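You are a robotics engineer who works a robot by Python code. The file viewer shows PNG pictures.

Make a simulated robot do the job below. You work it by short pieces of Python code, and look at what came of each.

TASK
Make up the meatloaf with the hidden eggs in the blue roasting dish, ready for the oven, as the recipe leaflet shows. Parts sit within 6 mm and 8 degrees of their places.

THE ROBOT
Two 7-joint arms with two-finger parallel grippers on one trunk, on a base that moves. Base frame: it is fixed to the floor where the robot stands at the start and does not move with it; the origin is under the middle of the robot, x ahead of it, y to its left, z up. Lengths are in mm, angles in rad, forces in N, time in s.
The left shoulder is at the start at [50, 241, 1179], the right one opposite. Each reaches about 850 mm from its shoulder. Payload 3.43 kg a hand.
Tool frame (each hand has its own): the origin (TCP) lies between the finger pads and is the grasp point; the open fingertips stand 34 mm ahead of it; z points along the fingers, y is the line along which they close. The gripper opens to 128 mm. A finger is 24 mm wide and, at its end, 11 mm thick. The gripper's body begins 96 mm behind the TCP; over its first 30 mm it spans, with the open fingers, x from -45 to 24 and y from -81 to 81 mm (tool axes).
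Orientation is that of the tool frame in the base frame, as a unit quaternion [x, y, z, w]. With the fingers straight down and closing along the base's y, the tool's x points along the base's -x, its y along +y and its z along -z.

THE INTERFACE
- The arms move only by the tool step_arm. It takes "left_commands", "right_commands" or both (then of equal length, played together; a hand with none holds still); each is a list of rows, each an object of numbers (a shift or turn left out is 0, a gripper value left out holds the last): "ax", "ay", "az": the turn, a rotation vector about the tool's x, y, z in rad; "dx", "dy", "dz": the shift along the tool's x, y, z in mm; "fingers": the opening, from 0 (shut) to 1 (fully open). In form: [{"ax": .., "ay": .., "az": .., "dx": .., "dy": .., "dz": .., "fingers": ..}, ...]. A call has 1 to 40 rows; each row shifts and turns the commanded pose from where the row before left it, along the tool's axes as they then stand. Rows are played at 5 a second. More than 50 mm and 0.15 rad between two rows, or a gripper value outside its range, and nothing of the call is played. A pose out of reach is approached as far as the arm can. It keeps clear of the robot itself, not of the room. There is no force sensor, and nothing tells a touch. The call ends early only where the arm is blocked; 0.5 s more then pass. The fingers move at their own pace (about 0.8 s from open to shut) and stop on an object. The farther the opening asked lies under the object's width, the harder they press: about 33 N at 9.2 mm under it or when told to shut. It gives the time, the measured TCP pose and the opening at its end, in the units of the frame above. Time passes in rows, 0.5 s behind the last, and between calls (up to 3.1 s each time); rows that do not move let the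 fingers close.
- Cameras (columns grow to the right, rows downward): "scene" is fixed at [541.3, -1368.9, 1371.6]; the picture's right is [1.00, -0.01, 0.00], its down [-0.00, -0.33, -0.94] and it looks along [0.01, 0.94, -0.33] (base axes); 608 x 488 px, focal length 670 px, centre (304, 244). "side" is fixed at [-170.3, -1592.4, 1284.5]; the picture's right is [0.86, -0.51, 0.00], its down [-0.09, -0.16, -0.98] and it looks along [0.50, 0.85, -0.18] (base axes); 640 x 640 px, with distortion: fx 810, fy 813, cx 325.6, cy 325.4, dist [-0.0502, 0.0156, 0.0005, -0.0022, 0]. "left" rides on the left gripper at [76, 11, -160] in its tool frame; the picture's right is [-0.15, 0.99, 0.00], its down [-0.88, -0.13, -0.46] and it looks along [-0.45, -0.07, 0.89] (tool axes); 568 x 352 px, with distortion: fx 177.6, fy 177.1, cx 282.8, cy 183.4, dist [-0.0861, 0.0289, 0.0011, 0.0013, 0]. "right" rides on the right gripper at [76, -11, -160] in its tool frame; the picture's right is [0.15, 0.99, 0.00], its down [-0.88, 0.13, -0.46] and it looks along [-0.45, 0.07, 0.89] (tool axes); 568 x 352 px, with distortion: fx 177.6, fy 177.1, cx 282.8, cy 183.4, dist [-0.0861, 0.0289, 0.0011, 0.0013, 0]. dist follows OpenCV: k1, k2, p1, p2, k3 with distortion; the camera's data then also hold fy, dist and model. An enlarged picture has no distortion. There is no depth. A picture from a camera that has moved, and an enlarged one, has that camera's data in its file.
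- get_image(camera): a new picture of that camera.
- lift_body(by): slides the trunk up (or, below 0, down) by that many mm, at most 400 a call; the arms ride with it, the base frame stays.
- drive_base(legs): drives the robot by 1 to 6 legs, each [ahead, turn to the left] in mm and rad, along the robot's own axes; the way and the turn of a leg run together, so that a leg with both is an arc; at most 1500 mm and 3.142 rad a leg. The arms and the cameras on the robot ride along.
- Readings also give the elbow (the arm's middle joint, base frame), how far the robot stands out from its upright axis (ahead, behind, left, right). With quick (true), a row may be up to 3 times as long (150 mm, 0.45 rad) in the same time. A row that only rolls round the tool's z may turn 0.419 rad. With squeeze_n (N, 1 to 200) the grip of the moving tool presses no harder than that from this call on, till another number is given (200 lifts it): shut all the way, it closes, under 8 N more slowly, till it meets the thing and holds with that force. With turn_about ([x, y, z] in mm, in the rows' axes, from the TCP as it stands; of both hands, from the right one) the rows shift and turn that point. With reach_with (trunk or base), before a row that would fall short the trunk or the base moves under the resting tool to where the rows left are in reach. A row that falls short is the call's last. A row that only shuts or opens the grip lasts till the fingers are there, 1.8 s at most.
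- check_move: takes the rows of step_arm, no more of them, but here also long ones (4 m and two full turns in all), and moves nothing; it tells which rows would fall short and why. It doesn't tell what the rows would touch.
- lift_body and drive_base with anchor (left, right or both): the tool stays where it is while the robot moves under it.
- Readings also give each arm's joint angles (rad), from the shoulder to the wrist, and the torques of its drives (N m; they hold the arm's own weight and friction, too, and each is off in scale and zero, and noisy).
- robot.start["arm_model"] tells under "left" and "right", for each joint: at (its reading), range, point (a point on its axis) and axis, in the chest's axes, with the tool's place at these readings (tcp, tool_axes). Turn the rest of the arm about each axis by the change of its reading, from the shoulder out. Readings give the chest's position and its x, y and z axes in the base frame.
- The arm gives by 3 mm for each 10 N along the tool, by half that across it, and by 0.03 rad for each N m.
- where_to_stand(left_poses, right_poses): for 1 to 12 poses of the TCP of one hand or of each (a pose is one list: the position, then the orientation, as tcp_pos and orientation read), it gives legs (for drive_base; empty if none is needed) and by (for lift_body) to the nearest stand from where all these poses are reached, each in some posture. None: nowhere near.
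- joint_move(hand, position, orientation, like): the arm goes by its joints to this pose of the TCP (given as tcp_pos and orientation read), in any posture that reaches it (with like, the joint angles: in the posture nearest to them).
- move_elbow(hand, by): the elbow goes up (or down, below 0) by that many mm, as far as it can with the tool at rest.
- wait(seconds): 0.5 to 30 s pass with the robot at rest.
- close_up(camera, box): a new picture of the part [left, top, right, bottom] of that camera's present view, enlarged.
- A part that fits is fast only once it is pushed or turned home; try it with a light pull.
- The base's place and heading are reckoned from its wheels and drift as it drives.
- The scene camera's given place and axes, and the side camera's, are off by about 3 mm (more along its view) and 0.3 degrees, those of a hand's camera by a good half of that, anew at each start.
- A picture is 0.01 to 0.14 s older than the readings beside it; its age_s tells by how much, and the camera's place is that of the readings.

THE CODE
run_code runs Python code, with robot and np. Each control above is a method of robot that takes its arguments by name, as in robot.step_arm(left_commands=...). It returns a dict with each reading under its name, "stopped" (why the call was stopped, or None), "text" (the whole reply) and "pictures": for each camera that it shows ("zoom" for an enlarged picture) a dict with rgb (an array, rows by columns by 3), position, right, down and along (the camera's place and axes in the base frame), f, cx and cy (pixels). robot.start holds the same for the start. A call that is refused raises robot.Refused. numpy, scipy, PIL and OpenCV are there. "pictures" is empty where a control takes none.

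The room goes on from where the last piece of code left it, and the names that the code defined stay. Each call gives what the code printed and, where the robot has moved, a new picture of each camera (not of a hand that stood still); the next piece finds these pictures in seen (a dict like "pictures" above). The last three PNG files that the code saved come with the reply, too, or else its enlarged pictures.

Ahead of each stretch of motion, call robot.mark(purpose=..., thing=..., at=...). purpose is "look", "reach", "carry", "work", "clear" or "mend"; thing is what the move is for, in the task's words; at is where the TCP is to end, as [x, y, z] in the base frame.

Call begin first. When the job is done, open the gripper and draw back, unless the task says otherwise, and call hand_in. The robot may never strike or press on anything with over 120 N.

Request:
begin()

```text
The code runs in /workdir/runs/start0.
clock: 0.0
left_tcp_pos: [422.4, 123.7, 1106.3]
left_orientation: [-0.001, 1.0, -0.001, 0.0]
left_grip_width: 127.9
left_joint angles: [1.857, 0.564, -1.408, 1.74, -1.269, 1.833, -1.902]
left_joint torques: [9.83, -0.15, 8.57, -2.27, -0.03, -0.07, -0.02]
left_elbow: [310.8, 388.1, 1259.2]
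right_tcp_pos: [223.1, -461.1, 1130.5]
right_orientation: [-0.001, 1.0, -0.001, 0.0]
right_grip_width: 128.0
right_joint angles: [1.843, -0.178, 1.08, 2.103, 1.045, 1.866, 1.068]
right_joint torques: [14.72, -1.38, -3.37, -3.28, -0.01, 0.14, 0.1]
right_elbow: [347.4, -205.0, 1273.1]
trunk travel left (down, up): [-350.0, 51.0]
robot x, y, heading: [1.3, -1.3, 0.001]
stands out: [468.0, 280.0, 453.0, 542.0]
chest position: [-0.1, 0.4, 1180.1]
chest axes: [[1.0, 0.0, 0.0], [0.0, 1.0, 0.0], [0.0, 0.0, 1.0]]
at 0 s; pictures: scene, right, left, side
```

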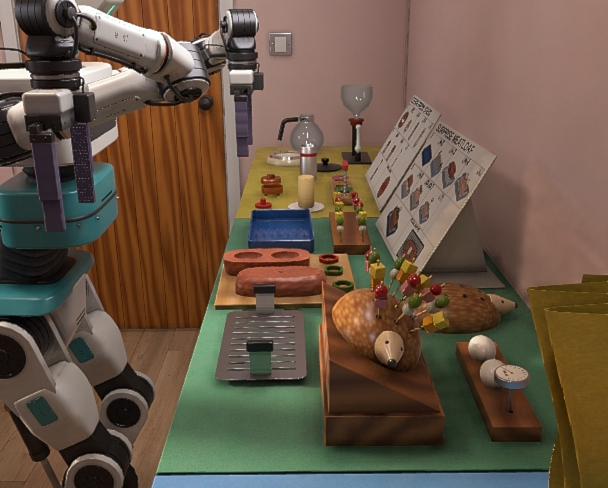

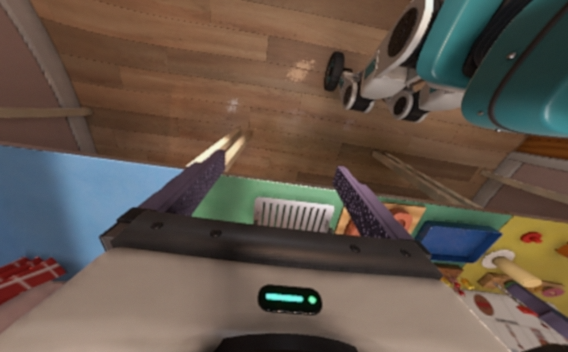

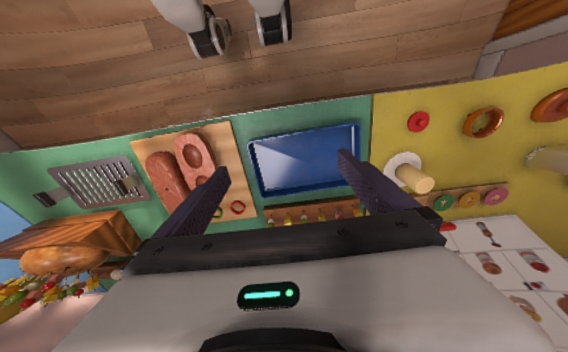

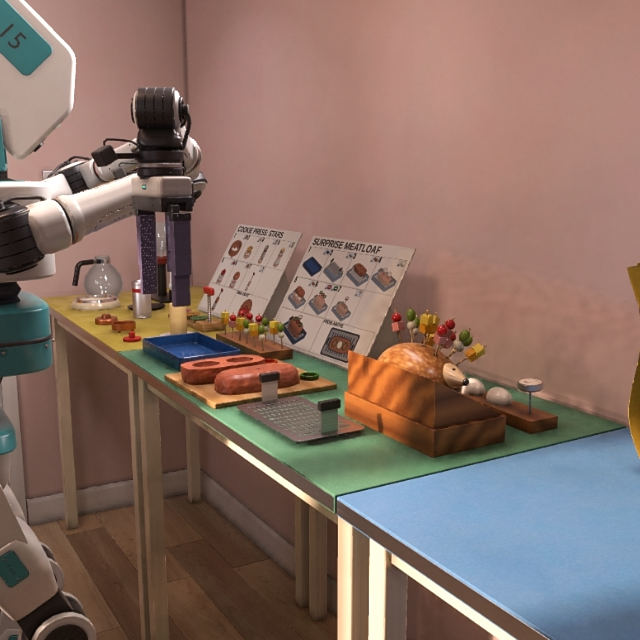

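```python
from PIL import Image
import cv2
def sv(p,name):
    Image.fromarray(p['rgb'].astype(np.uint8)).save(name)
r=robot.close_up(camera='side',box=[270,225,420,375]); z1=r['pictures']['zoom']; print(r['text']); sv(z1,'a.png')
r=robot.close_up(camera='scene',box=[370,110,510,280]); z2=r['pictures']['zoom']; sv(z2,'b.png')
print(z1['rgb'].shape,z2['rgb'].shape)
print(robot.start.keys())
print(robot.start['arm_model'])
```

```text
4.26 times; it has an f, cx and cy of its own
(640, 640, 3) (488, 608, 3)
dict_keys(['stopped', 'text', 'clock', 'left_tcp_pos', 'left_orientation', 'left_grip_width', 'left_joint angles', 'left_joint torques', 'left_elbow', 'right_tcp_pos', 'right_orientation', 'right_grip_width', 'right_joint angles', 'right_joint torques', 'right_elbow', 'trunk travel left (down, up)', 'robot x, y, heading', 'stands out', 'chest position', 'chest axes', 'pictures', 'arm_model'])
{'left': {'at': [1.85755, 0.56304, -1.40866, 1.74079, -1.26868, 1.83242, -1.90258], 'range': [[-1.15192, 2.96706], [-0.40143, 2.56563], [-2.56563, 2.56563], [0.03491, 2.51327], [-2.86234, 2.86234], [-2.00713, 2.00713], [-3.00197, 3.00197]], 'point': [[50.0, 176.7, 0.0], [50.0, 241.1, 0.0], [125.4, 290.8, 22.2], [310.6, 389.9, 80.2], [358.5, 310.0, 110.8], [422.9, 123.8, 163.7], [422.9, 123.7, 108.7]], 'axis': [[0.0, -1.0, 0.0], [-0.2829, 0.0, 0.9592], [-0.8111, -0.5337, -0.2392], [0.3618, -0.1366, -0.9222], [-0.3157, 0.9128, -0.2591], [0.9451, 0.3268, -0.0002], [0.0, 0.0005, 1.0]], 'slides': [False, False, False, False, False, False, False], 'tcp': [422.9, 123.7, -72.3], 'tool_axes': [[-1.0, -0.0012, 0.0], [-0.0012, 1.0, -0.0005], [0.0, -0.0005, -1.0]]}, 'right': {'at': [1.84342, -0.1782, 1.08088, 2.10312, 1.0458, 1.86646, 1.06779], 'range': [[-1.15192, 2.96706], [-0.40143, 2.56563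], [-2.56563, 2.56563], [0.03491, 2.51327], [-2.86234, 2.86234], [-2.00713, 2.00713], [-3.00197, 3.00197]], 'point': [[50.0, -176.8, 0.0], [50.0, -241.2, 0.0], [138.1, -224.7, 24.6], [344.3, -203.6, 92.0], [316.7, -289.8, 129.7], [222.8, -460.8, 189.3], [222.8, -460.8, 134.3]], 'axis': [[0.0, -1.0, 0.0], [0.2692, 0.0, -0.9631], [0.9478, 0.1772, 0.2649], [0.3178, -0.4632, -0.8273], [-0.4604, -0.8382, 0.2924], [0.8765, -0.4813, 0.0005], [-0.0001, -0.0011, -1.0]], 'slides': [False, False, False, False, False, False, False], 'tcp': [222.7, -461.0, -46.7], 'tool_axes': [[-1.0, -0.0009, 0.0001], [-0.0009, 1.0, -0.0011], [-0.0001, -0.0011, -1.0]]}}
at 0 s; pictures: a.png, b.png
```

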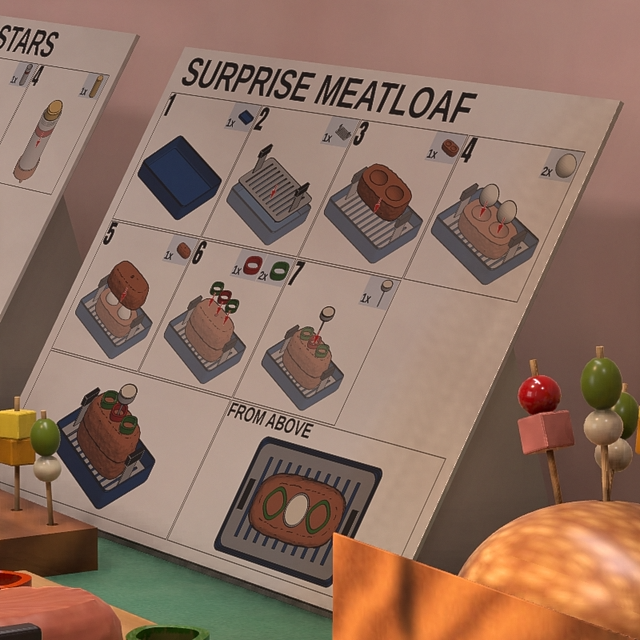

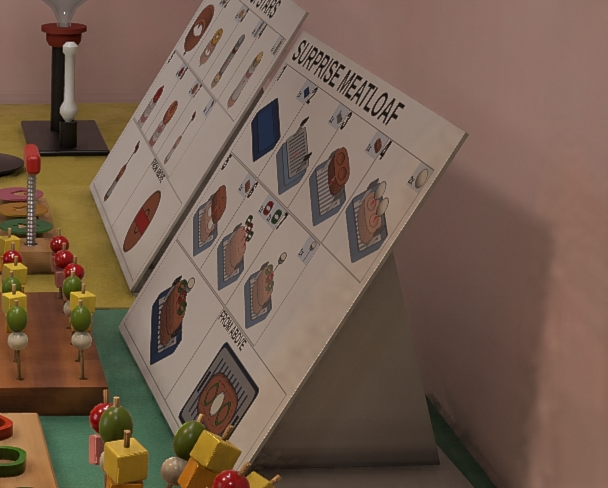

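```python
def zoom(cam,box,name):
    r=robot.close_up(camera=cam,box=box); z=r['pictures']['zoom']; sv(z,name); return z
zoom('side',[295,243,355,303],'a.png');
zoom('side',[345,250,410,315],'b.png');
zoom('side',[280,275,365,360],'c.png');
```

```text
at 0 s; pictures: a.png, b.png, c.png
```

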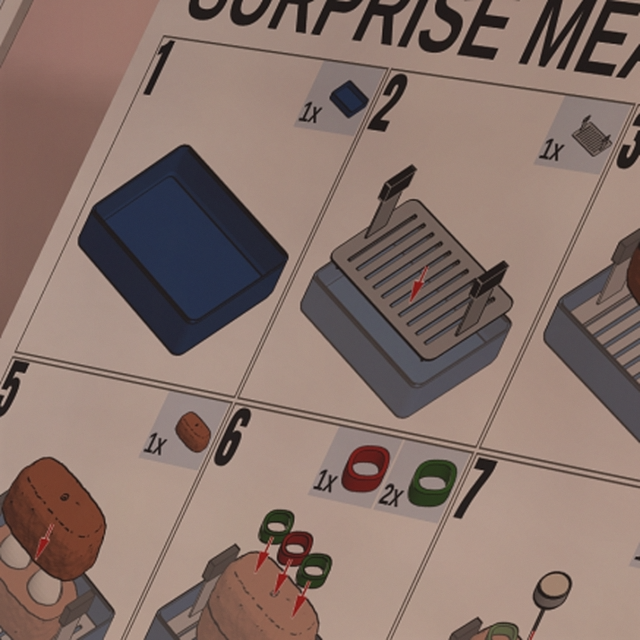

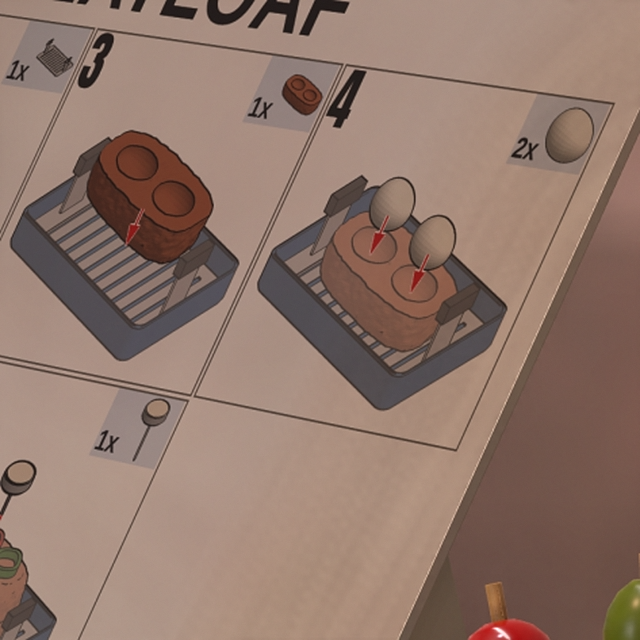

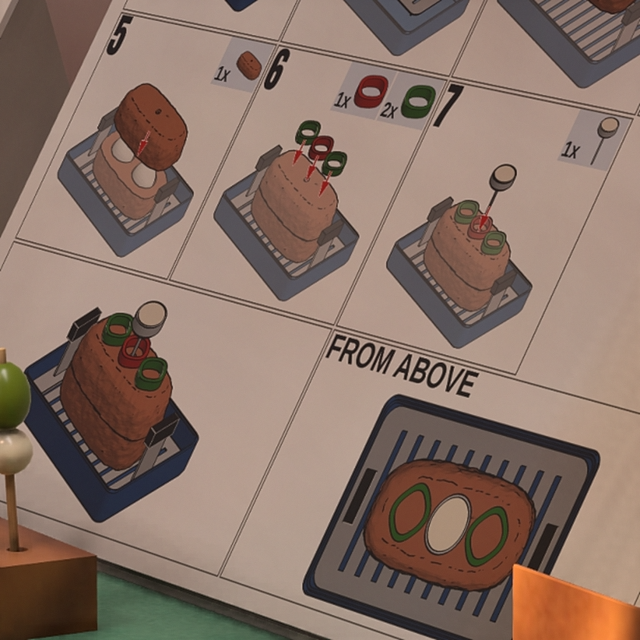

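```python
zs1=zoom('scene',[205,195,375,320],'a.png');
zs2=zoom('scene',[205,270,345,390],'b.png');
zs3=zoom('scene',[440,320,560,450],'c.png');
```

```text
at 0 s; pictures: a.png, b.png, c.png
```

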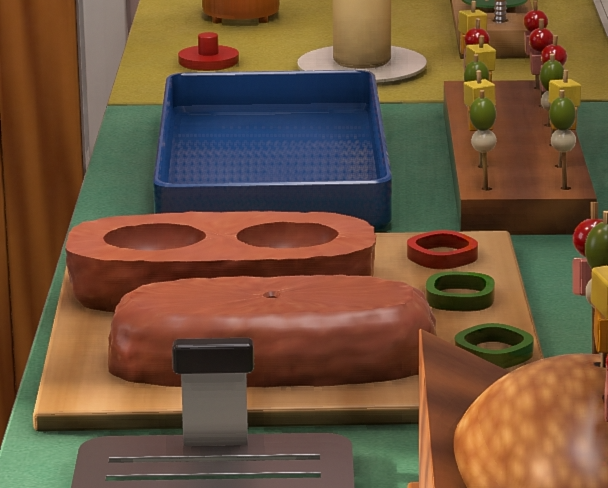

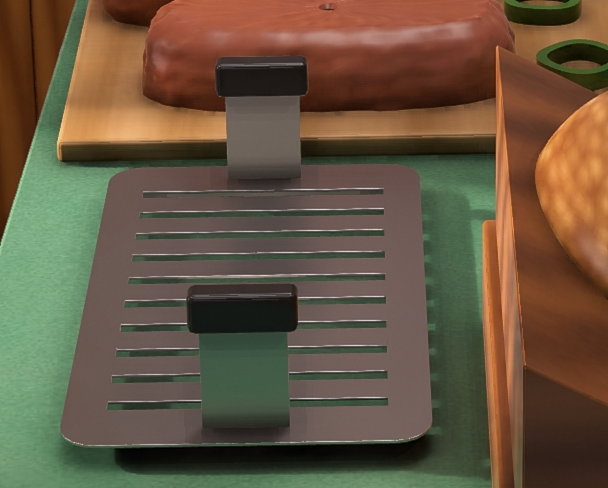

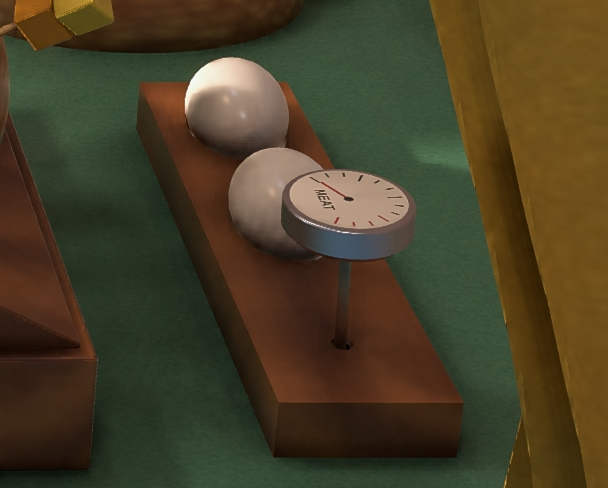

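```python
zd1=zoom('side',[135,300,275,410],'a.png');
zd2=zoom('side',[225,345,375,455],'b.png');
zd3=zoom('side',[455,350,565,440],'c.png');
```

```text
at 0 s; pictures: a.png, b.png, c.png
```

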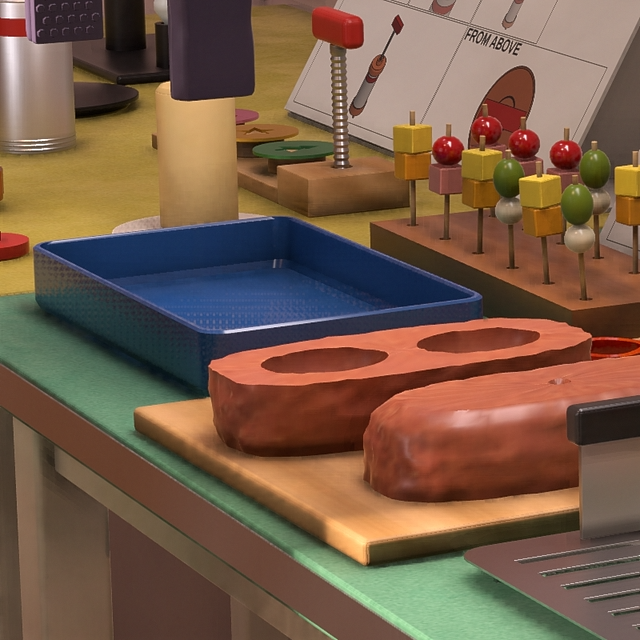

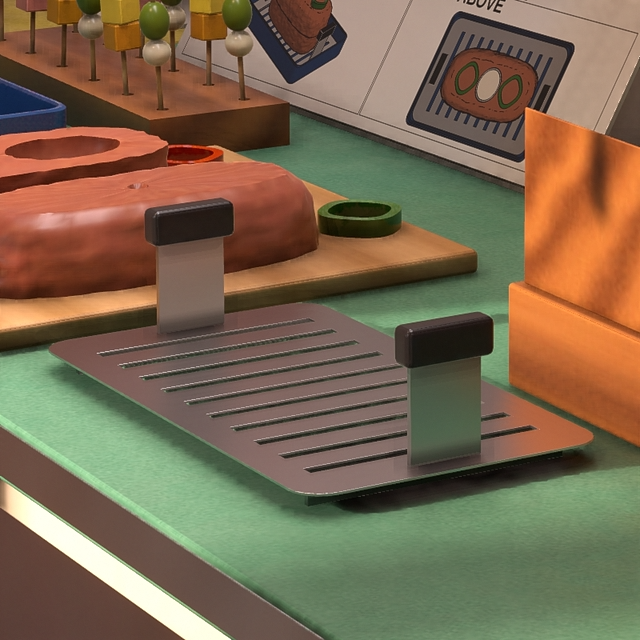

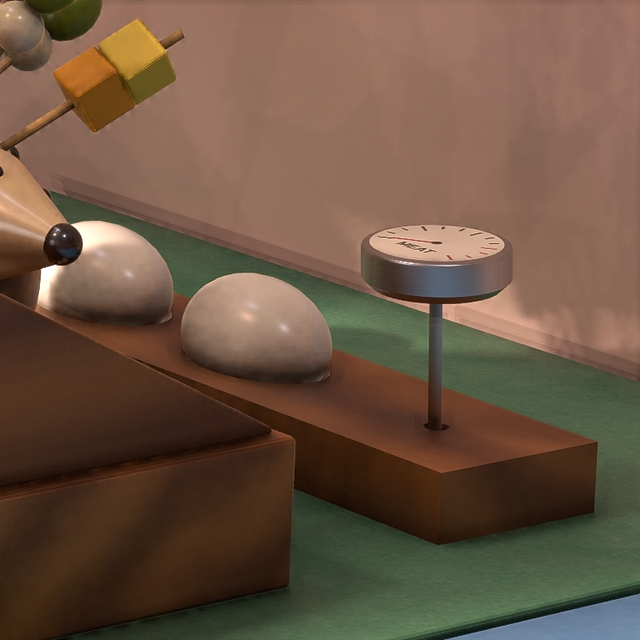

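```python
S0=robot.start['pictures']
for k,p in S0.items():
    print(k,{a:(np.round(b,4).tolist() if a!='rgb' and not isinstance(b,str) else None) for a,b in p.items()})
print({a:(np.round(b,4).tolist() if a!='rgb' and not isinstance(b,str) else None) for a,b in zd1.items()})
def ray(p,uv):
    u,v=uv
    f=p['f']; fy=p.get('fy',f)
    if p.get('dist') is not None:
        K=np.array([[f,0,p['cx']],[0,fy,p['cy']],[0,0,1.]])
        xy=cv2.undistortPointsIter(np.array([[[u,v]]],float),K,np.array(p['dist'],float),None,None,(3,100,1e-9))[0,0]
    else:
        xy=[(u-p['cx'])/f,(v-p['cy'])/fy]
    d=xy[0]*np.array(p['right'])+xy[1]*np.array(p['down'])+np.array(p['along'])
    return np.array(p['position'],float),d/np.linalg.norm(d)
def proj(p,X):
    X=np.atleast_2d(np.array(X,float))-np.array(p['position'])
    R=np.array([p['right'],p['down'],p['along']])
    c=X@R.T
    x=c[:,0]/c[:,2]; y=c[:,1]/c[:,2]
    if p.get('dist') is not None:
        k1,k2,p1,p2,k3=p['dist']; r2=x*x+y*y; rad=1+k1*r2+k2*r2**2+k3*r2**3
        x,y=x*rad+2*p1*x*y+p2*(r2+2*x*x), y*rad+p1*(r2+2*y*y)+2*p2*x*y
    return np.c_[p['f']*x+p['cx'],p.get('fy',p['f'])*y+p['cy']]
def tri(*obs):
    A=np.zeros((3,3));b=np.zeros(3);rs=[]
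    for p,uv in obs:
        o,d=ray(p,uv);M=np.eye(3)-np.outer(d,d);A+=M;b+=M@o;rs.append((o,M))
    X=np.linalg.solve(A,b)
    return np.round(X,1),np.round([np.linalg.norm(M@(X-o)) for o,M in rs],1)
def onz(p,uv,z):
    o,d=ray(p,uv);return np.round(o+d*(z-o[2])/d[2],1)
zl1=zoom('left',[120,100,270,240],'a.png');
zl2=zoom('left',[235,105,385,235],'b.png');
zl3=zoom('left',[20,130,160,240],'c.png');
print('board corner',tri((zs1,(34,416)),(zd1,(367,543))))
print('hole',tri((zs1,(271,294)),(zd1,(559,381))))
print('therm hole',tri((zs3,(342,344)),(zd3,(435,427))))
print('therm dial',tri((zs3,(348,198)),(zd3,(436,242))))
print('block corner',tri((zs3,(279,403)),(zd3,(441,473))),tri((zs3,(463,403)),(zd3,(597,441))),tri((zs3,(275,457)),(zd3,(441,543))))
```

```text
scene {'position': [541.3, -1368.9, 1371.6], 'right': [1.0, -0.0093, 0.0], 'down': [-0.0031, -0.3314, -0.9435], 'along': [0.0088, 0.9434, -0.3314], 'f': 670.4, 'cx': 304.0, 'cy': 244.0, 'age_s': 0.112, 'rgb': None}
right {'position': [146.0, -471.7, 1292.8], 'right': [-0.1476, 0.9891, -0.0021], 'down': [0.8804, 0.1323, 0.4553], 'along': [0.4506, 0.0654, -0.8903], 'f': 177.6, 'cx': 282.8, 'cy': 183.4, 'fy': 177.1, 'dist': [-0.0861, 0.0289, 0.0011, 0.0013, 0.0], 'model': None, 'age_s': 0.044, 'rgb': None}
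left {'position': [347.2, 134.5, 1265.7], 'right': [0.1458, 0.9893, 0.0006], 'down': [0.8805, -0.13, 0.4559], 'along': [0.4511, -0.0659, -0.8901], 'f': 177.6, 'cx': 282.8, 'cy': 183.4, 'fy': 177.1, 'dist': [-0.0861, 0.0289, 0.0011, 0.0013, 0.0], 'model': None, 'age_s': 0.048, 'rgb': None}
side {'position': [-170.3, -1592.4, 1284.5], 'right': [0.8612, -0.5082, 0.0], 'down': [-0.094, -0.1593, -0.9827], 'along': [0.4994, 0.8464, -0.185], 'f': 810.0, 'cx': 325.6, 'cy': 325.4, 'fy': 813.0, 'dist': [-0.0502, 0.0156, 0.0005, -0.0022, 0.0], 'model': None, 'age_s': 0.101, 'rgb': None}
{'position': [-170.3, -1592.4, 1284.5], 'right': [0.8612, -0.5082, 0.0], 'down': [-0.094, -0.1593, -0.9827], 'along': [0.4994, 0.8464, -0.185], 'f': 3696.2, 'cx': 870.8, 'cy': 185.0, 'age_s': 0.101, 'rgb': None}
board corner (array([ 387.5, -248.9,  863. ]), array([3.4, 3.4]))
hole (array([ 507.4, -179.4,  901.3]), array([2.8, 2.8]))
therm hole (array([ 817.3, -616.6,  875.7]), array([1.5, 1.5]))
therm dial (array([ 813.4, -617. ,  933.6]), array([1.4, 1.4]))
block corner (array([ 785.7, -651.1,  875.7]), array([1.6, 1.6])) (array([ 846.9, -652.9,  876.4]), array([1.5, 1.5])) (array([ 786.1, -652. ,  854.8]), array([1.5, 1.5]))
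at 0 s; pictures: a.png, b.png, c.png
```

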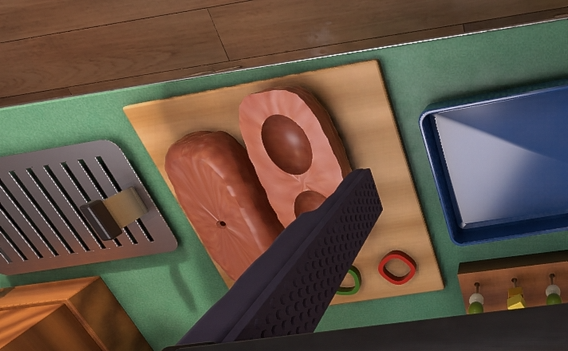

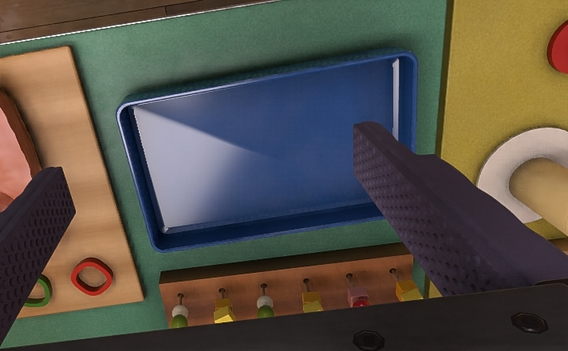

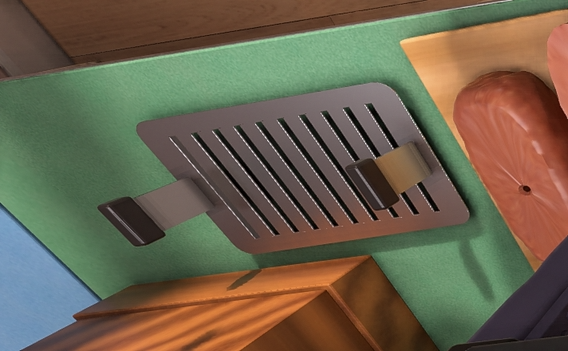

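```python
za=zoom('side',[312,315,372,370],'a.png');
zb=zoom('scene',[385,215,440,275],'b.png');
zc=zoom('scene',[312,245,362,297],'c.png');
print('leaflet corners')
print(tri((z1,(185,48)),(z2,(303,31))), tri((z1,(622,100)),(z2,(466,132))))
```

```text
leaflet corners
(array([ 883.5,  254.7, 1118.8]), array([3.1, 3.1])) (array([ 903.2, -164.5, 1119.9]), array([2.2, 2.2]))
at 0 s; pictures: a.png, b.png, c.png
```

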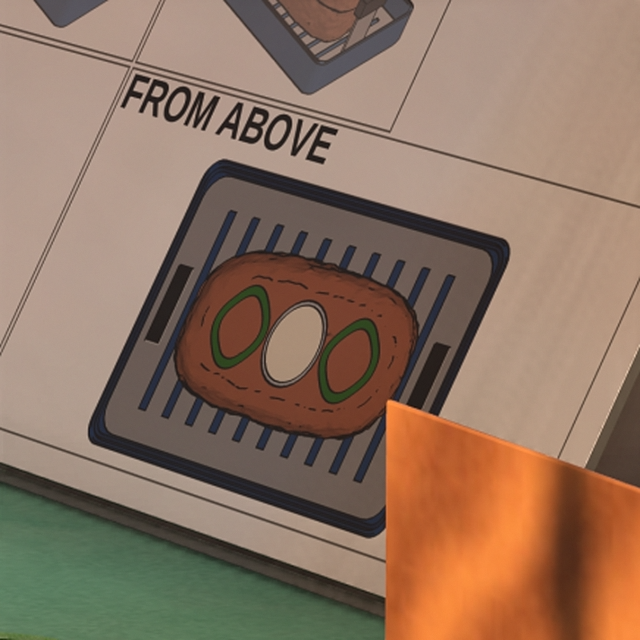

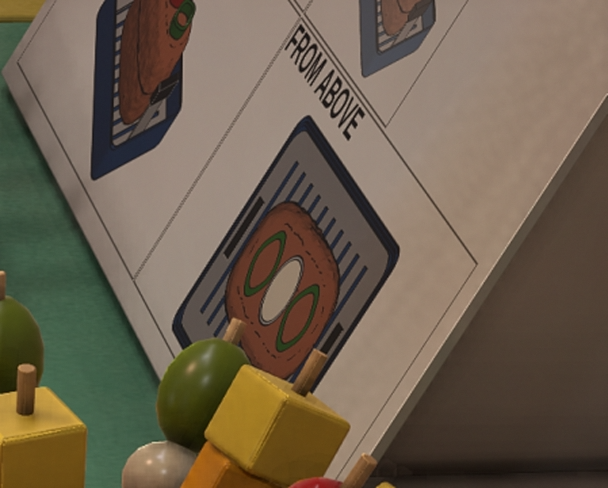

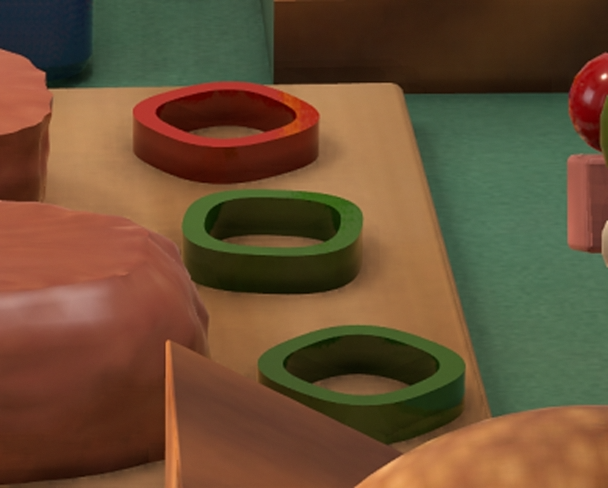

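```python
P1=tri((z1,(185,48)),(z2,(303,31)))[0]; P2=tri((z1,(622,100)),(z2,(466,132)))[0]
P3=tri((za,(134,63)),(zb,(300,17)));P4=tri((za,(390,131)),(zb,(386,126)));P5=tri((za,(90,437)),(zb,(172,325)))
print(P3,P4,P5)
pts=np.array([P1,P2,P3[0],P4[0],P5[0]])
c=pts.mean(0);u,s,vt=np.linalg.svd(pts-c);n=vt[2];print(n,s)
ex=(P2-P1)/np.linalg.norm(P2-P1); ex-=n*(ex@n); ey=np.cross(n,ex); 
if ey[2]>0: ey=-ey
def rect(p,o,ex,ey,w,h,sc):
    U,V=np.meshgrid(np.arange(int(w*sc))/sc,np.arange(int(h*sc))/sc)
    X=o+U.reshape(-1,1)*ex+V.reshape(-1,1)*ey
    uv=proj(p,X).astype(np.float32)
    return cv2.remap(p['rgb'].astype(np.uint8),uv[:,0].reshape(U.shape),uv[:,1].reshape(U.shape),cv2.INTER_CUBIC)
Image.fromarray(rect(z1,P1,ex,ey,430,360,2.4)).save('a.png')
Image.fromarray(rect(za,P3[0],ex,ey,210,130,5)).save('b.png')
```

```text
(array([791.2,  39.9, 941.9]), array([3.2, 3.2])) (array([797.5, -57. , 942.1]), array([2.6, 2.6])) (array([753.6,  -5.2, 869.8]), array([3., 3.]))
[ 0.86789856  0.04021456 -0.49511097] [317.03310367 253.09326474   1.14826844]
at 0 s; pictures: a.png, b.png
```

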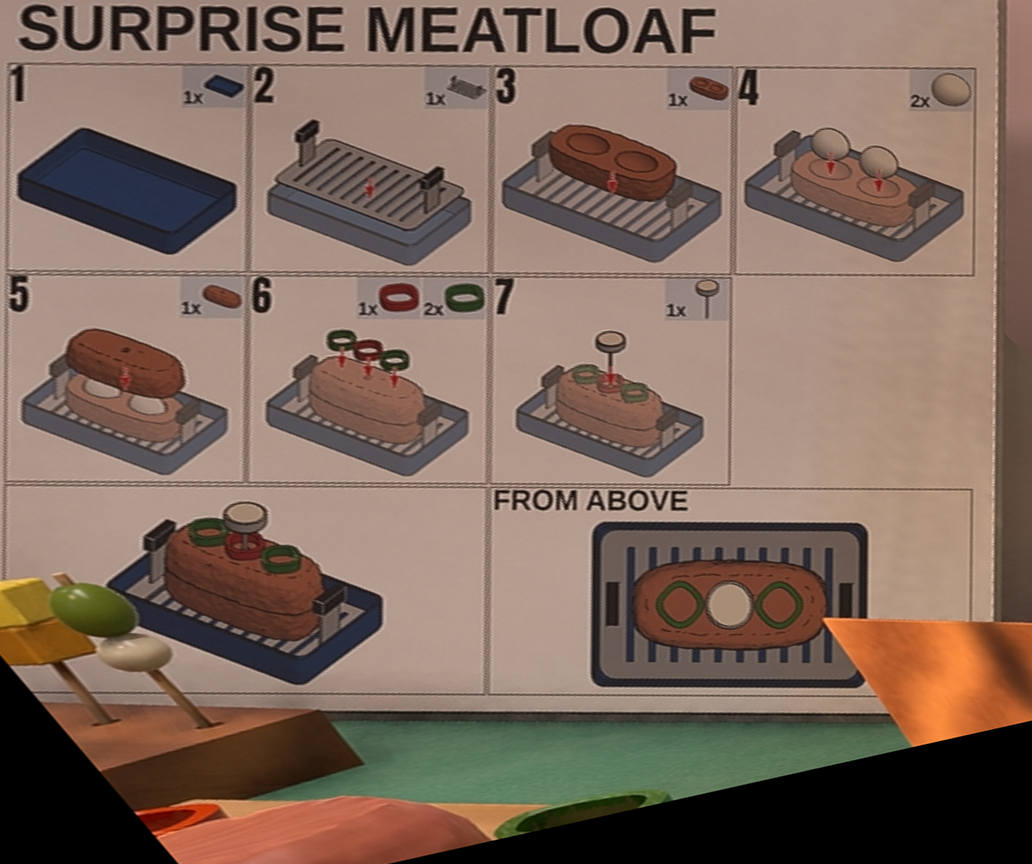

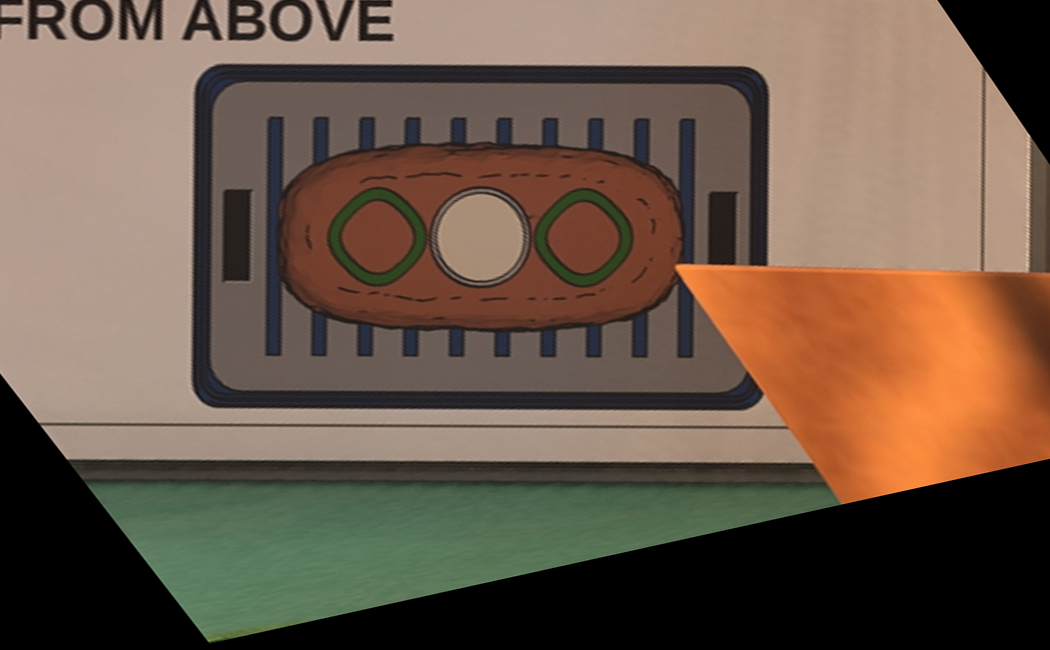

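```python
zh1=zoom('scene',[320,240,560,450],'a.png');
zh2=zoom('side',[335,270,640,500],'b.png');
zh3=zoom('right',[290,0,568,175],'c.png');
```

```text
at 0 s; pictures: a.png, b.png, c.png
```

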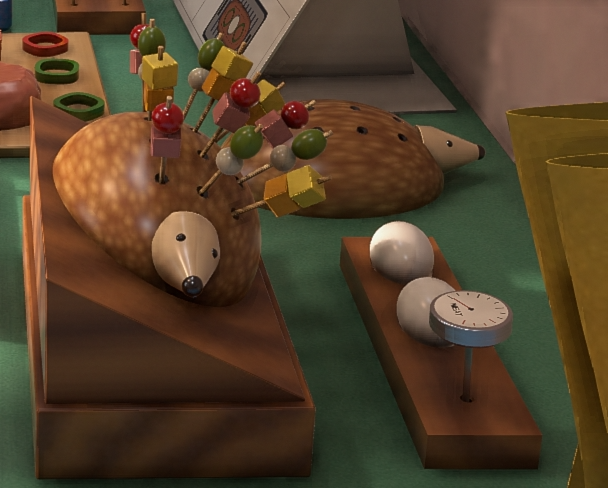

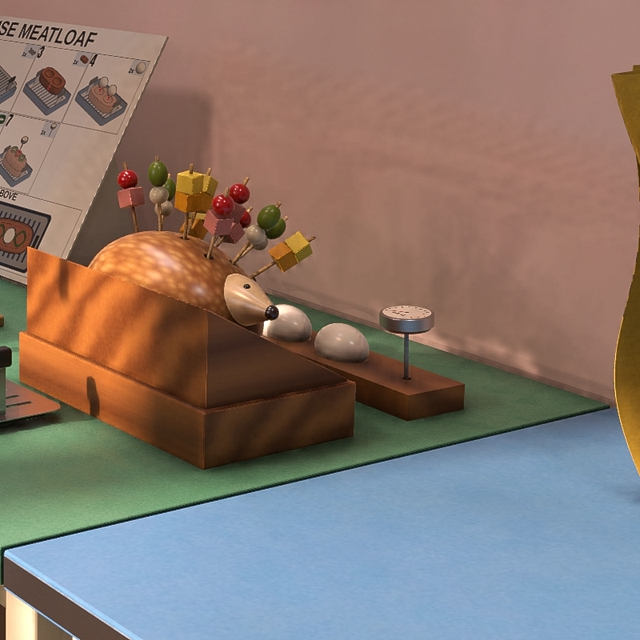

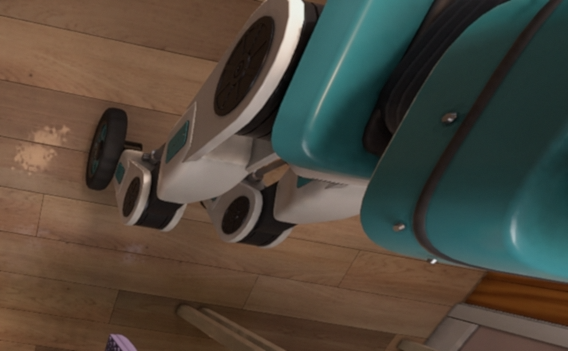

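```python
print('skewer tip yellow',tri((zh1,(326,179)),(zh2,(315,237))))
print('skewer tip green',tri((zh1,(331,133)),(zh2,(282,205))))
print('skewer tip red',tri((zh1,(314,101)),(zh2,(247,178))))
print('skewer tip top',tri((zh1,(140,16)),(zh2,(125,163))))
print('skewer tip green top',tri((zh1,(152,19)),(zh2,(157,156))))
print('nose',tri((zh1,(192,286)),(zh2,(271,312))))
print('wedge top near',tri((zh1,(41,205)),(zh2,(206,311))),'far',tri((zh1,(30,96)),(zh2,(27,247))))
print('wedge base',tri((zh1,(38,477)),(zh2,(204,468))),tri((zh1,(311,473)),(zh2,(353,434))))
print('egg1',tri((zs3,(237,108)),(zd3,(103,283))),'egg2',tri((zs3,(282,203)),(zd3,(257,337))))
print('table back corner',onz(zh2,(609,406),853), 'front', onz(zh2,(4,549),853), onz(S0['scene'],(160,473),853), onz(S0['scene'],(232,221),853))
print('bag',tri((zh1,(506,111)),(zh2,(611,74))))
print('rack handles',tri((zs2,(262,60)),(zd2,(189,204)),(zl3,(374,183))),tri((zs2,(243,289)),(zd2,(444,320)),(zl3,(126,222))))
print('board',tri((zs1,(34,416)),(zd1,(367,543)),(zl1,(124,106))),tri((zd1,(135,408)),(zl1,(377,60))),tri((zs1,(510,231)),(zl1,(443,287))))
print('hole',tri((zs1,(271,294)),(zd1,(559,381)),(zl1,(222,223))))
print('red ring',tri((zs1,(442,241)),(zl1,(397,268))))
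for uv in [(121,103),(416,52),(156,252)]: print('dish',onz(zl2,uv,888))
for uv in [(156,183),(390,180),(168,73),(374,70)]: print('dish s',onz(zs1,uv,888))
print(tri((zs1,(157,183)),(zd1,(203,333)),(zl2,(121,103))))
print('knee',onz(S0['scene'],(150,405),500), tri((S0['scene'],(116,215)),(S0['side'],(52,350))))
```

```text
skewer tip yellow (array([ 734.5, -590.8, 1000.1]), array([1.6, 1.6]))
skewer tip green (array([ 745.4, -541.2, 1011.8]), array([7.3, 7.3]))
skewer tip red (array([ 739.8, -506.8, 1024.1]), array([13.8, 13.8]))
skewer tip top (array([ 644.2, -453.5, 1047.6]), array([2.3, 2.3]))
skewer tip green top (array([ 646.9, -494.1, 1059.6]), array([1.7, 1.7]))
nose (array([ 656.9, -630.9,  956.8]), array([1.9, 1.9]))
wedge top near (array([ 579.6, -635.4,  986.8]), array([17.1, 17.1])) far (array([ 577.9, -404.5,  973.5]), array([2.2, 2.2]))
wedge base (array([ 574.5, -657.5,  855.1]), array([1.5, 1.5])) (array([ 722.7, -656.2,  855.6]), array([1.4, 1.4]))
egg1 (array([ 820.5, -461.6,  884.1]), array([1.1, 1.1])) egg2 (array([ 817.6, -537.9,  884.9]), array([1., 1.]))
table back corner [ 963.8 -701.9  853. ] front [ 371.  -705.4  853. ] [ 377.  -708.7  853. ] [370.5 288.7 853. ]
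bag (array([ 724.8, -873.5, 1160.8]), array([1.1, 1.1]))
rack handles (array([ 482. , -276.6,  914.7]), array([2.5, 5. , 3.4])) (array([ 485.1, -490.2,  914.9]), array([2. , 4.2, 2.9]))
board (array([ 387.7, -244. ,  860.9]), array([3.4, 3.9, 1.3])) (array([381.2,  13.4, 866.2]), array([0.3, 0.3])) (array([648.6,  17. , 860.1]), array([2.1, 2.1]))
hole (array([ 507.6, -175.6,  899.7]), array([2.7, 3.4, 1.5]))
red ring (array([605.3, -26.7, 870.6]), array([1.2, 1.2]))
dish [428.   49.4 888. ]
dish [422.7 286.5 888. ]
dish [573.1  49.4 888. ]
dish s [431.9  32.6 888. ]
dish s [576.7  36.9 888. ]
dish s [424.  272.8 888. ]
dish s [570.9 279.  888. ]
(array([429.6,  48.9, 885.8]), array([3.7, 3.5, 1.1]))
knee [195.1 -16.2 500. ] (array([152.1,   9.6, 949.7]), array([4.6, 4.6]))
at 0 s; pictures: none, as the robot has not moved
```

```python
from scipy.spatial.transform import Rotation as Rot
R0=np.diag([-1.,1,-1])
def Rdown(yaw,tx=0,ty=0):
    # yaw about base z (deg), then lean about base x / y (deg)
    return Rot.from_rotvec(np.radians([tx,ty,0])).as_matrix()@Rot.from_euler('z',yaw,degrees=True).as_matrix()@R0
def pose(p,R): return list(map(float,p))+Rot.from_matrix(R).as_quat().tolist()
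for yaw in (90,-90):
    ps=[pose((815,-617,950),Rdown(yaw)),pose((815,-617,1050),Rdown(yaw)),pose((820,-461,910),Rdown(yaw)),pose((500,205,970),Rdown(yaw)),pose((500,160,900),Rdown(yaw)),pose((500,160,1050),Rdown(yaw)),pose((485,-490,930),Rdown(0)),pose((490,-75,900),Rdown(0))]
    r=robot.where_to_stand(right_poses=ps); print(yaw,r['text'])
    r=robot.where_to_stand(right_poses=ps[:5]); print(yaw,r['text'])
zr1=zoom('scene',[0,100,240,488],'a.png');
zr2=zoom('side',[0,250,300,640],'b.png');
zr3=zoom('left',[130,0,330,125],'c.png');
```

```text
90 legs: [[0.0, -0.983], [270.4, 0.0], [0.0, 2.03]]
by: -100.0
90 legs: [[0.0, -0.983], [270.4, 0.0], [0.0, 2.03]]
by: 0.0
-90 legs: [[0.0, -0.983], [270.4, 0.0], [0.0, 2.03]]
by: -100.0
-90 legs: [[0.0, -0.983], [270.4, 0.0], [0.0, 2.03]]
by: 0.0
at 0 s; pictures: scene, side, a.png, b.png, c.png
```

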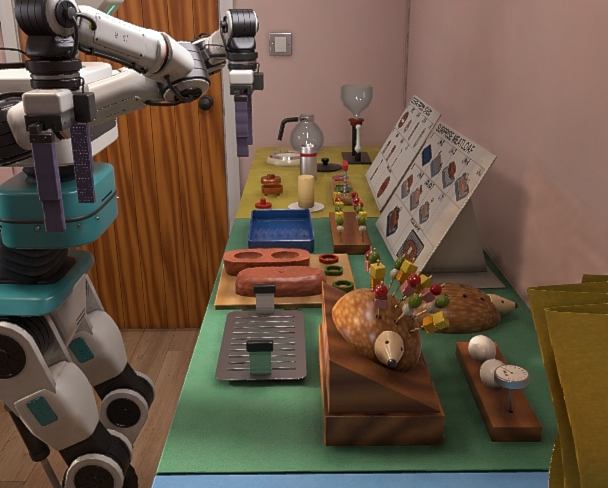

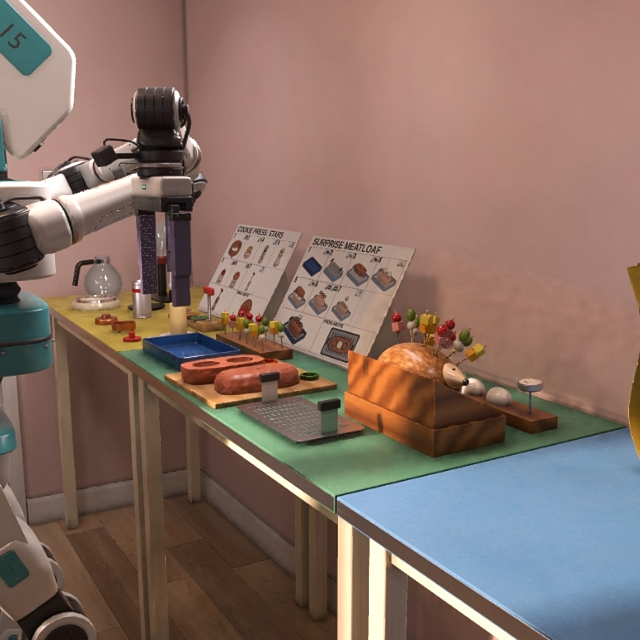

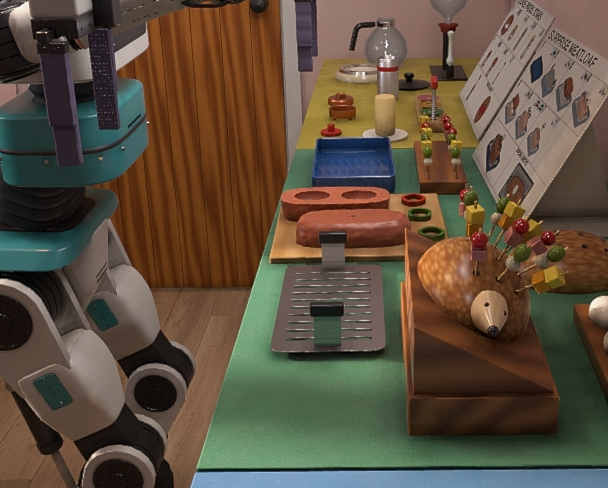

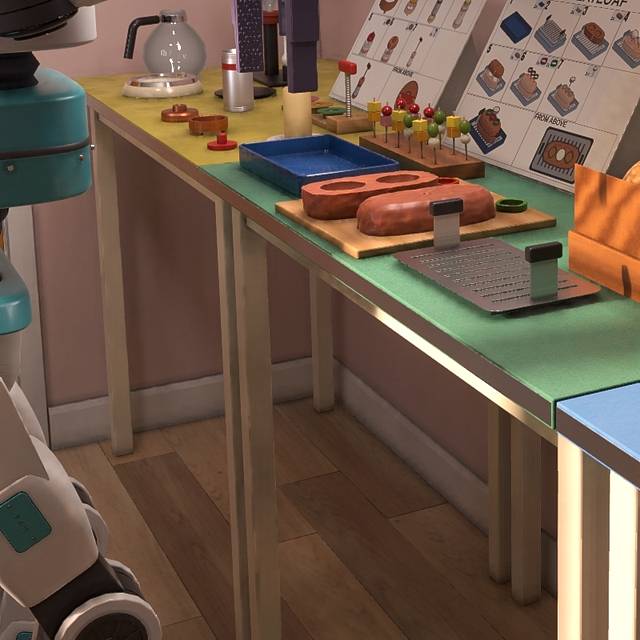

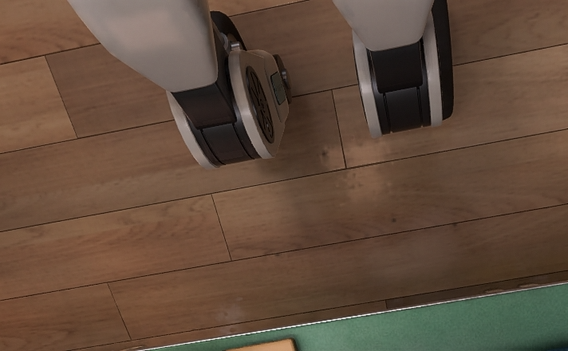

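```python
zk1=zoom('scene',[360,240,460,340],'a.png');
zk2=zoom('side',[385,295,495,385],'b.png');
zg1=zoom('side',[80,80,240,320],'c.png');
```

```text
at 0 s; pictures: a.png, b.png, c.png
```

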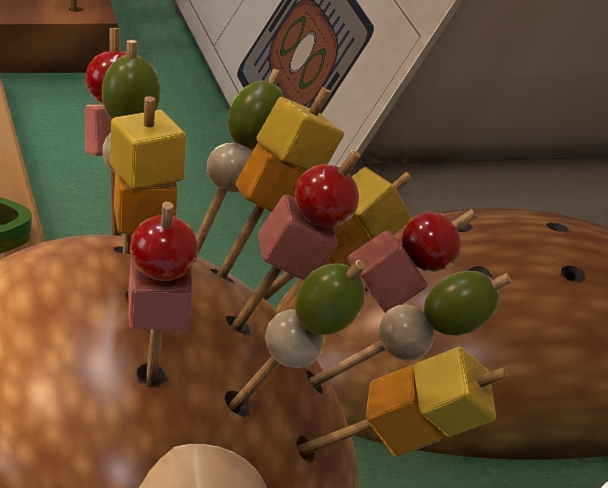

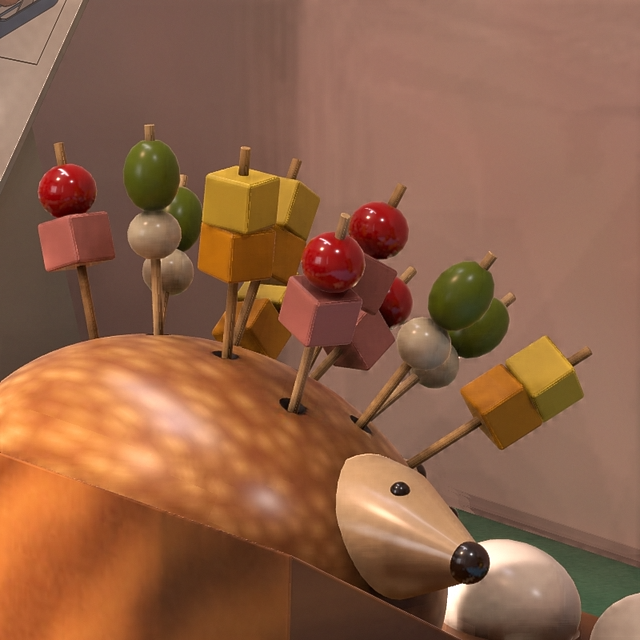

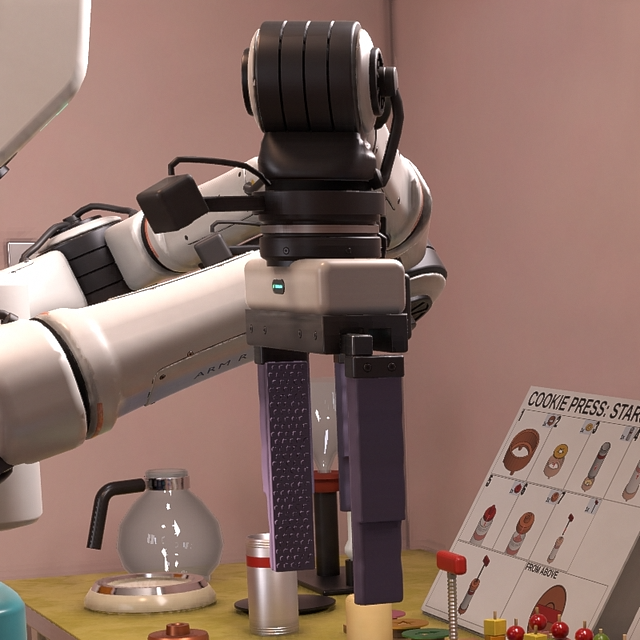

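```python
zg2=zoom('scene',[0,0,130,240],'a.png');
zg3=zoom('scene',[190,0,290,165],'b.png');
zg4=zoom('side',[120,200,220,315],'c.png');
```

```text
at 0 s; pictures: a.png, b.png, c.png
```

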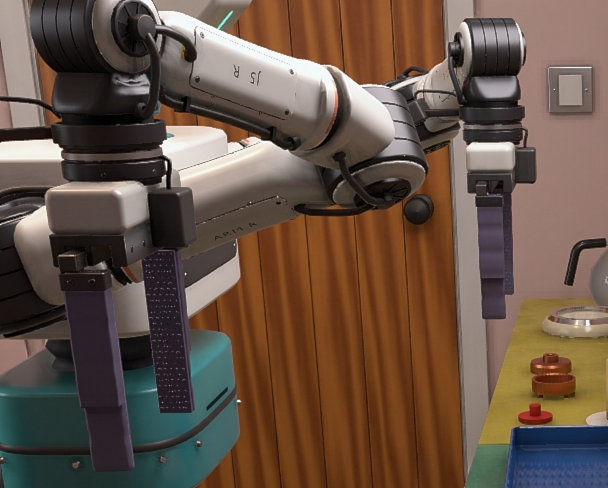

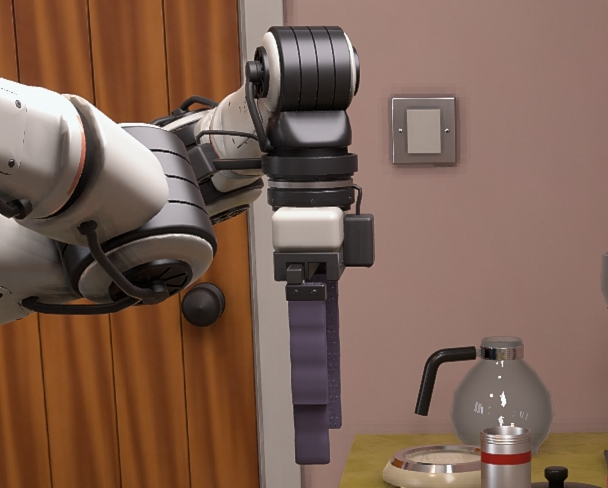

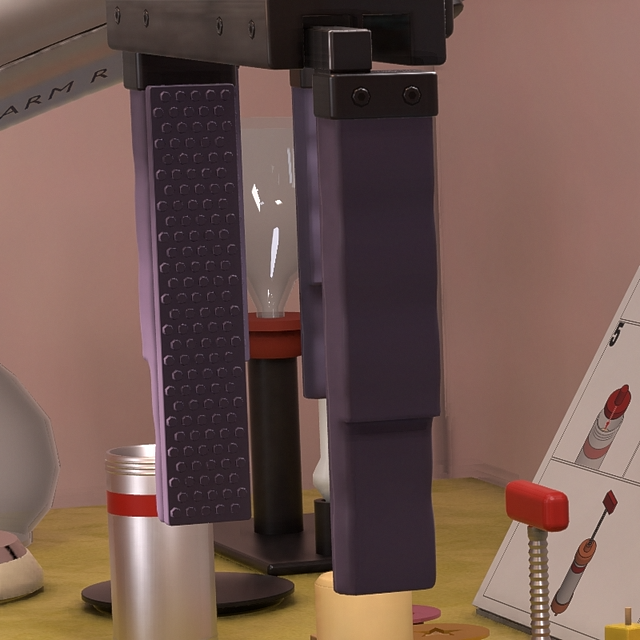

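```python
zg5=zoom('scene',[20,165,120,245],'a.png');
zs4=zoom('scene',[210,280,312,385],'b.png');
zl4=zoom('left',[25,145,150,222],'c.png');
```

```text
at 0 s; pictures: a.png, b.png, c.png
```

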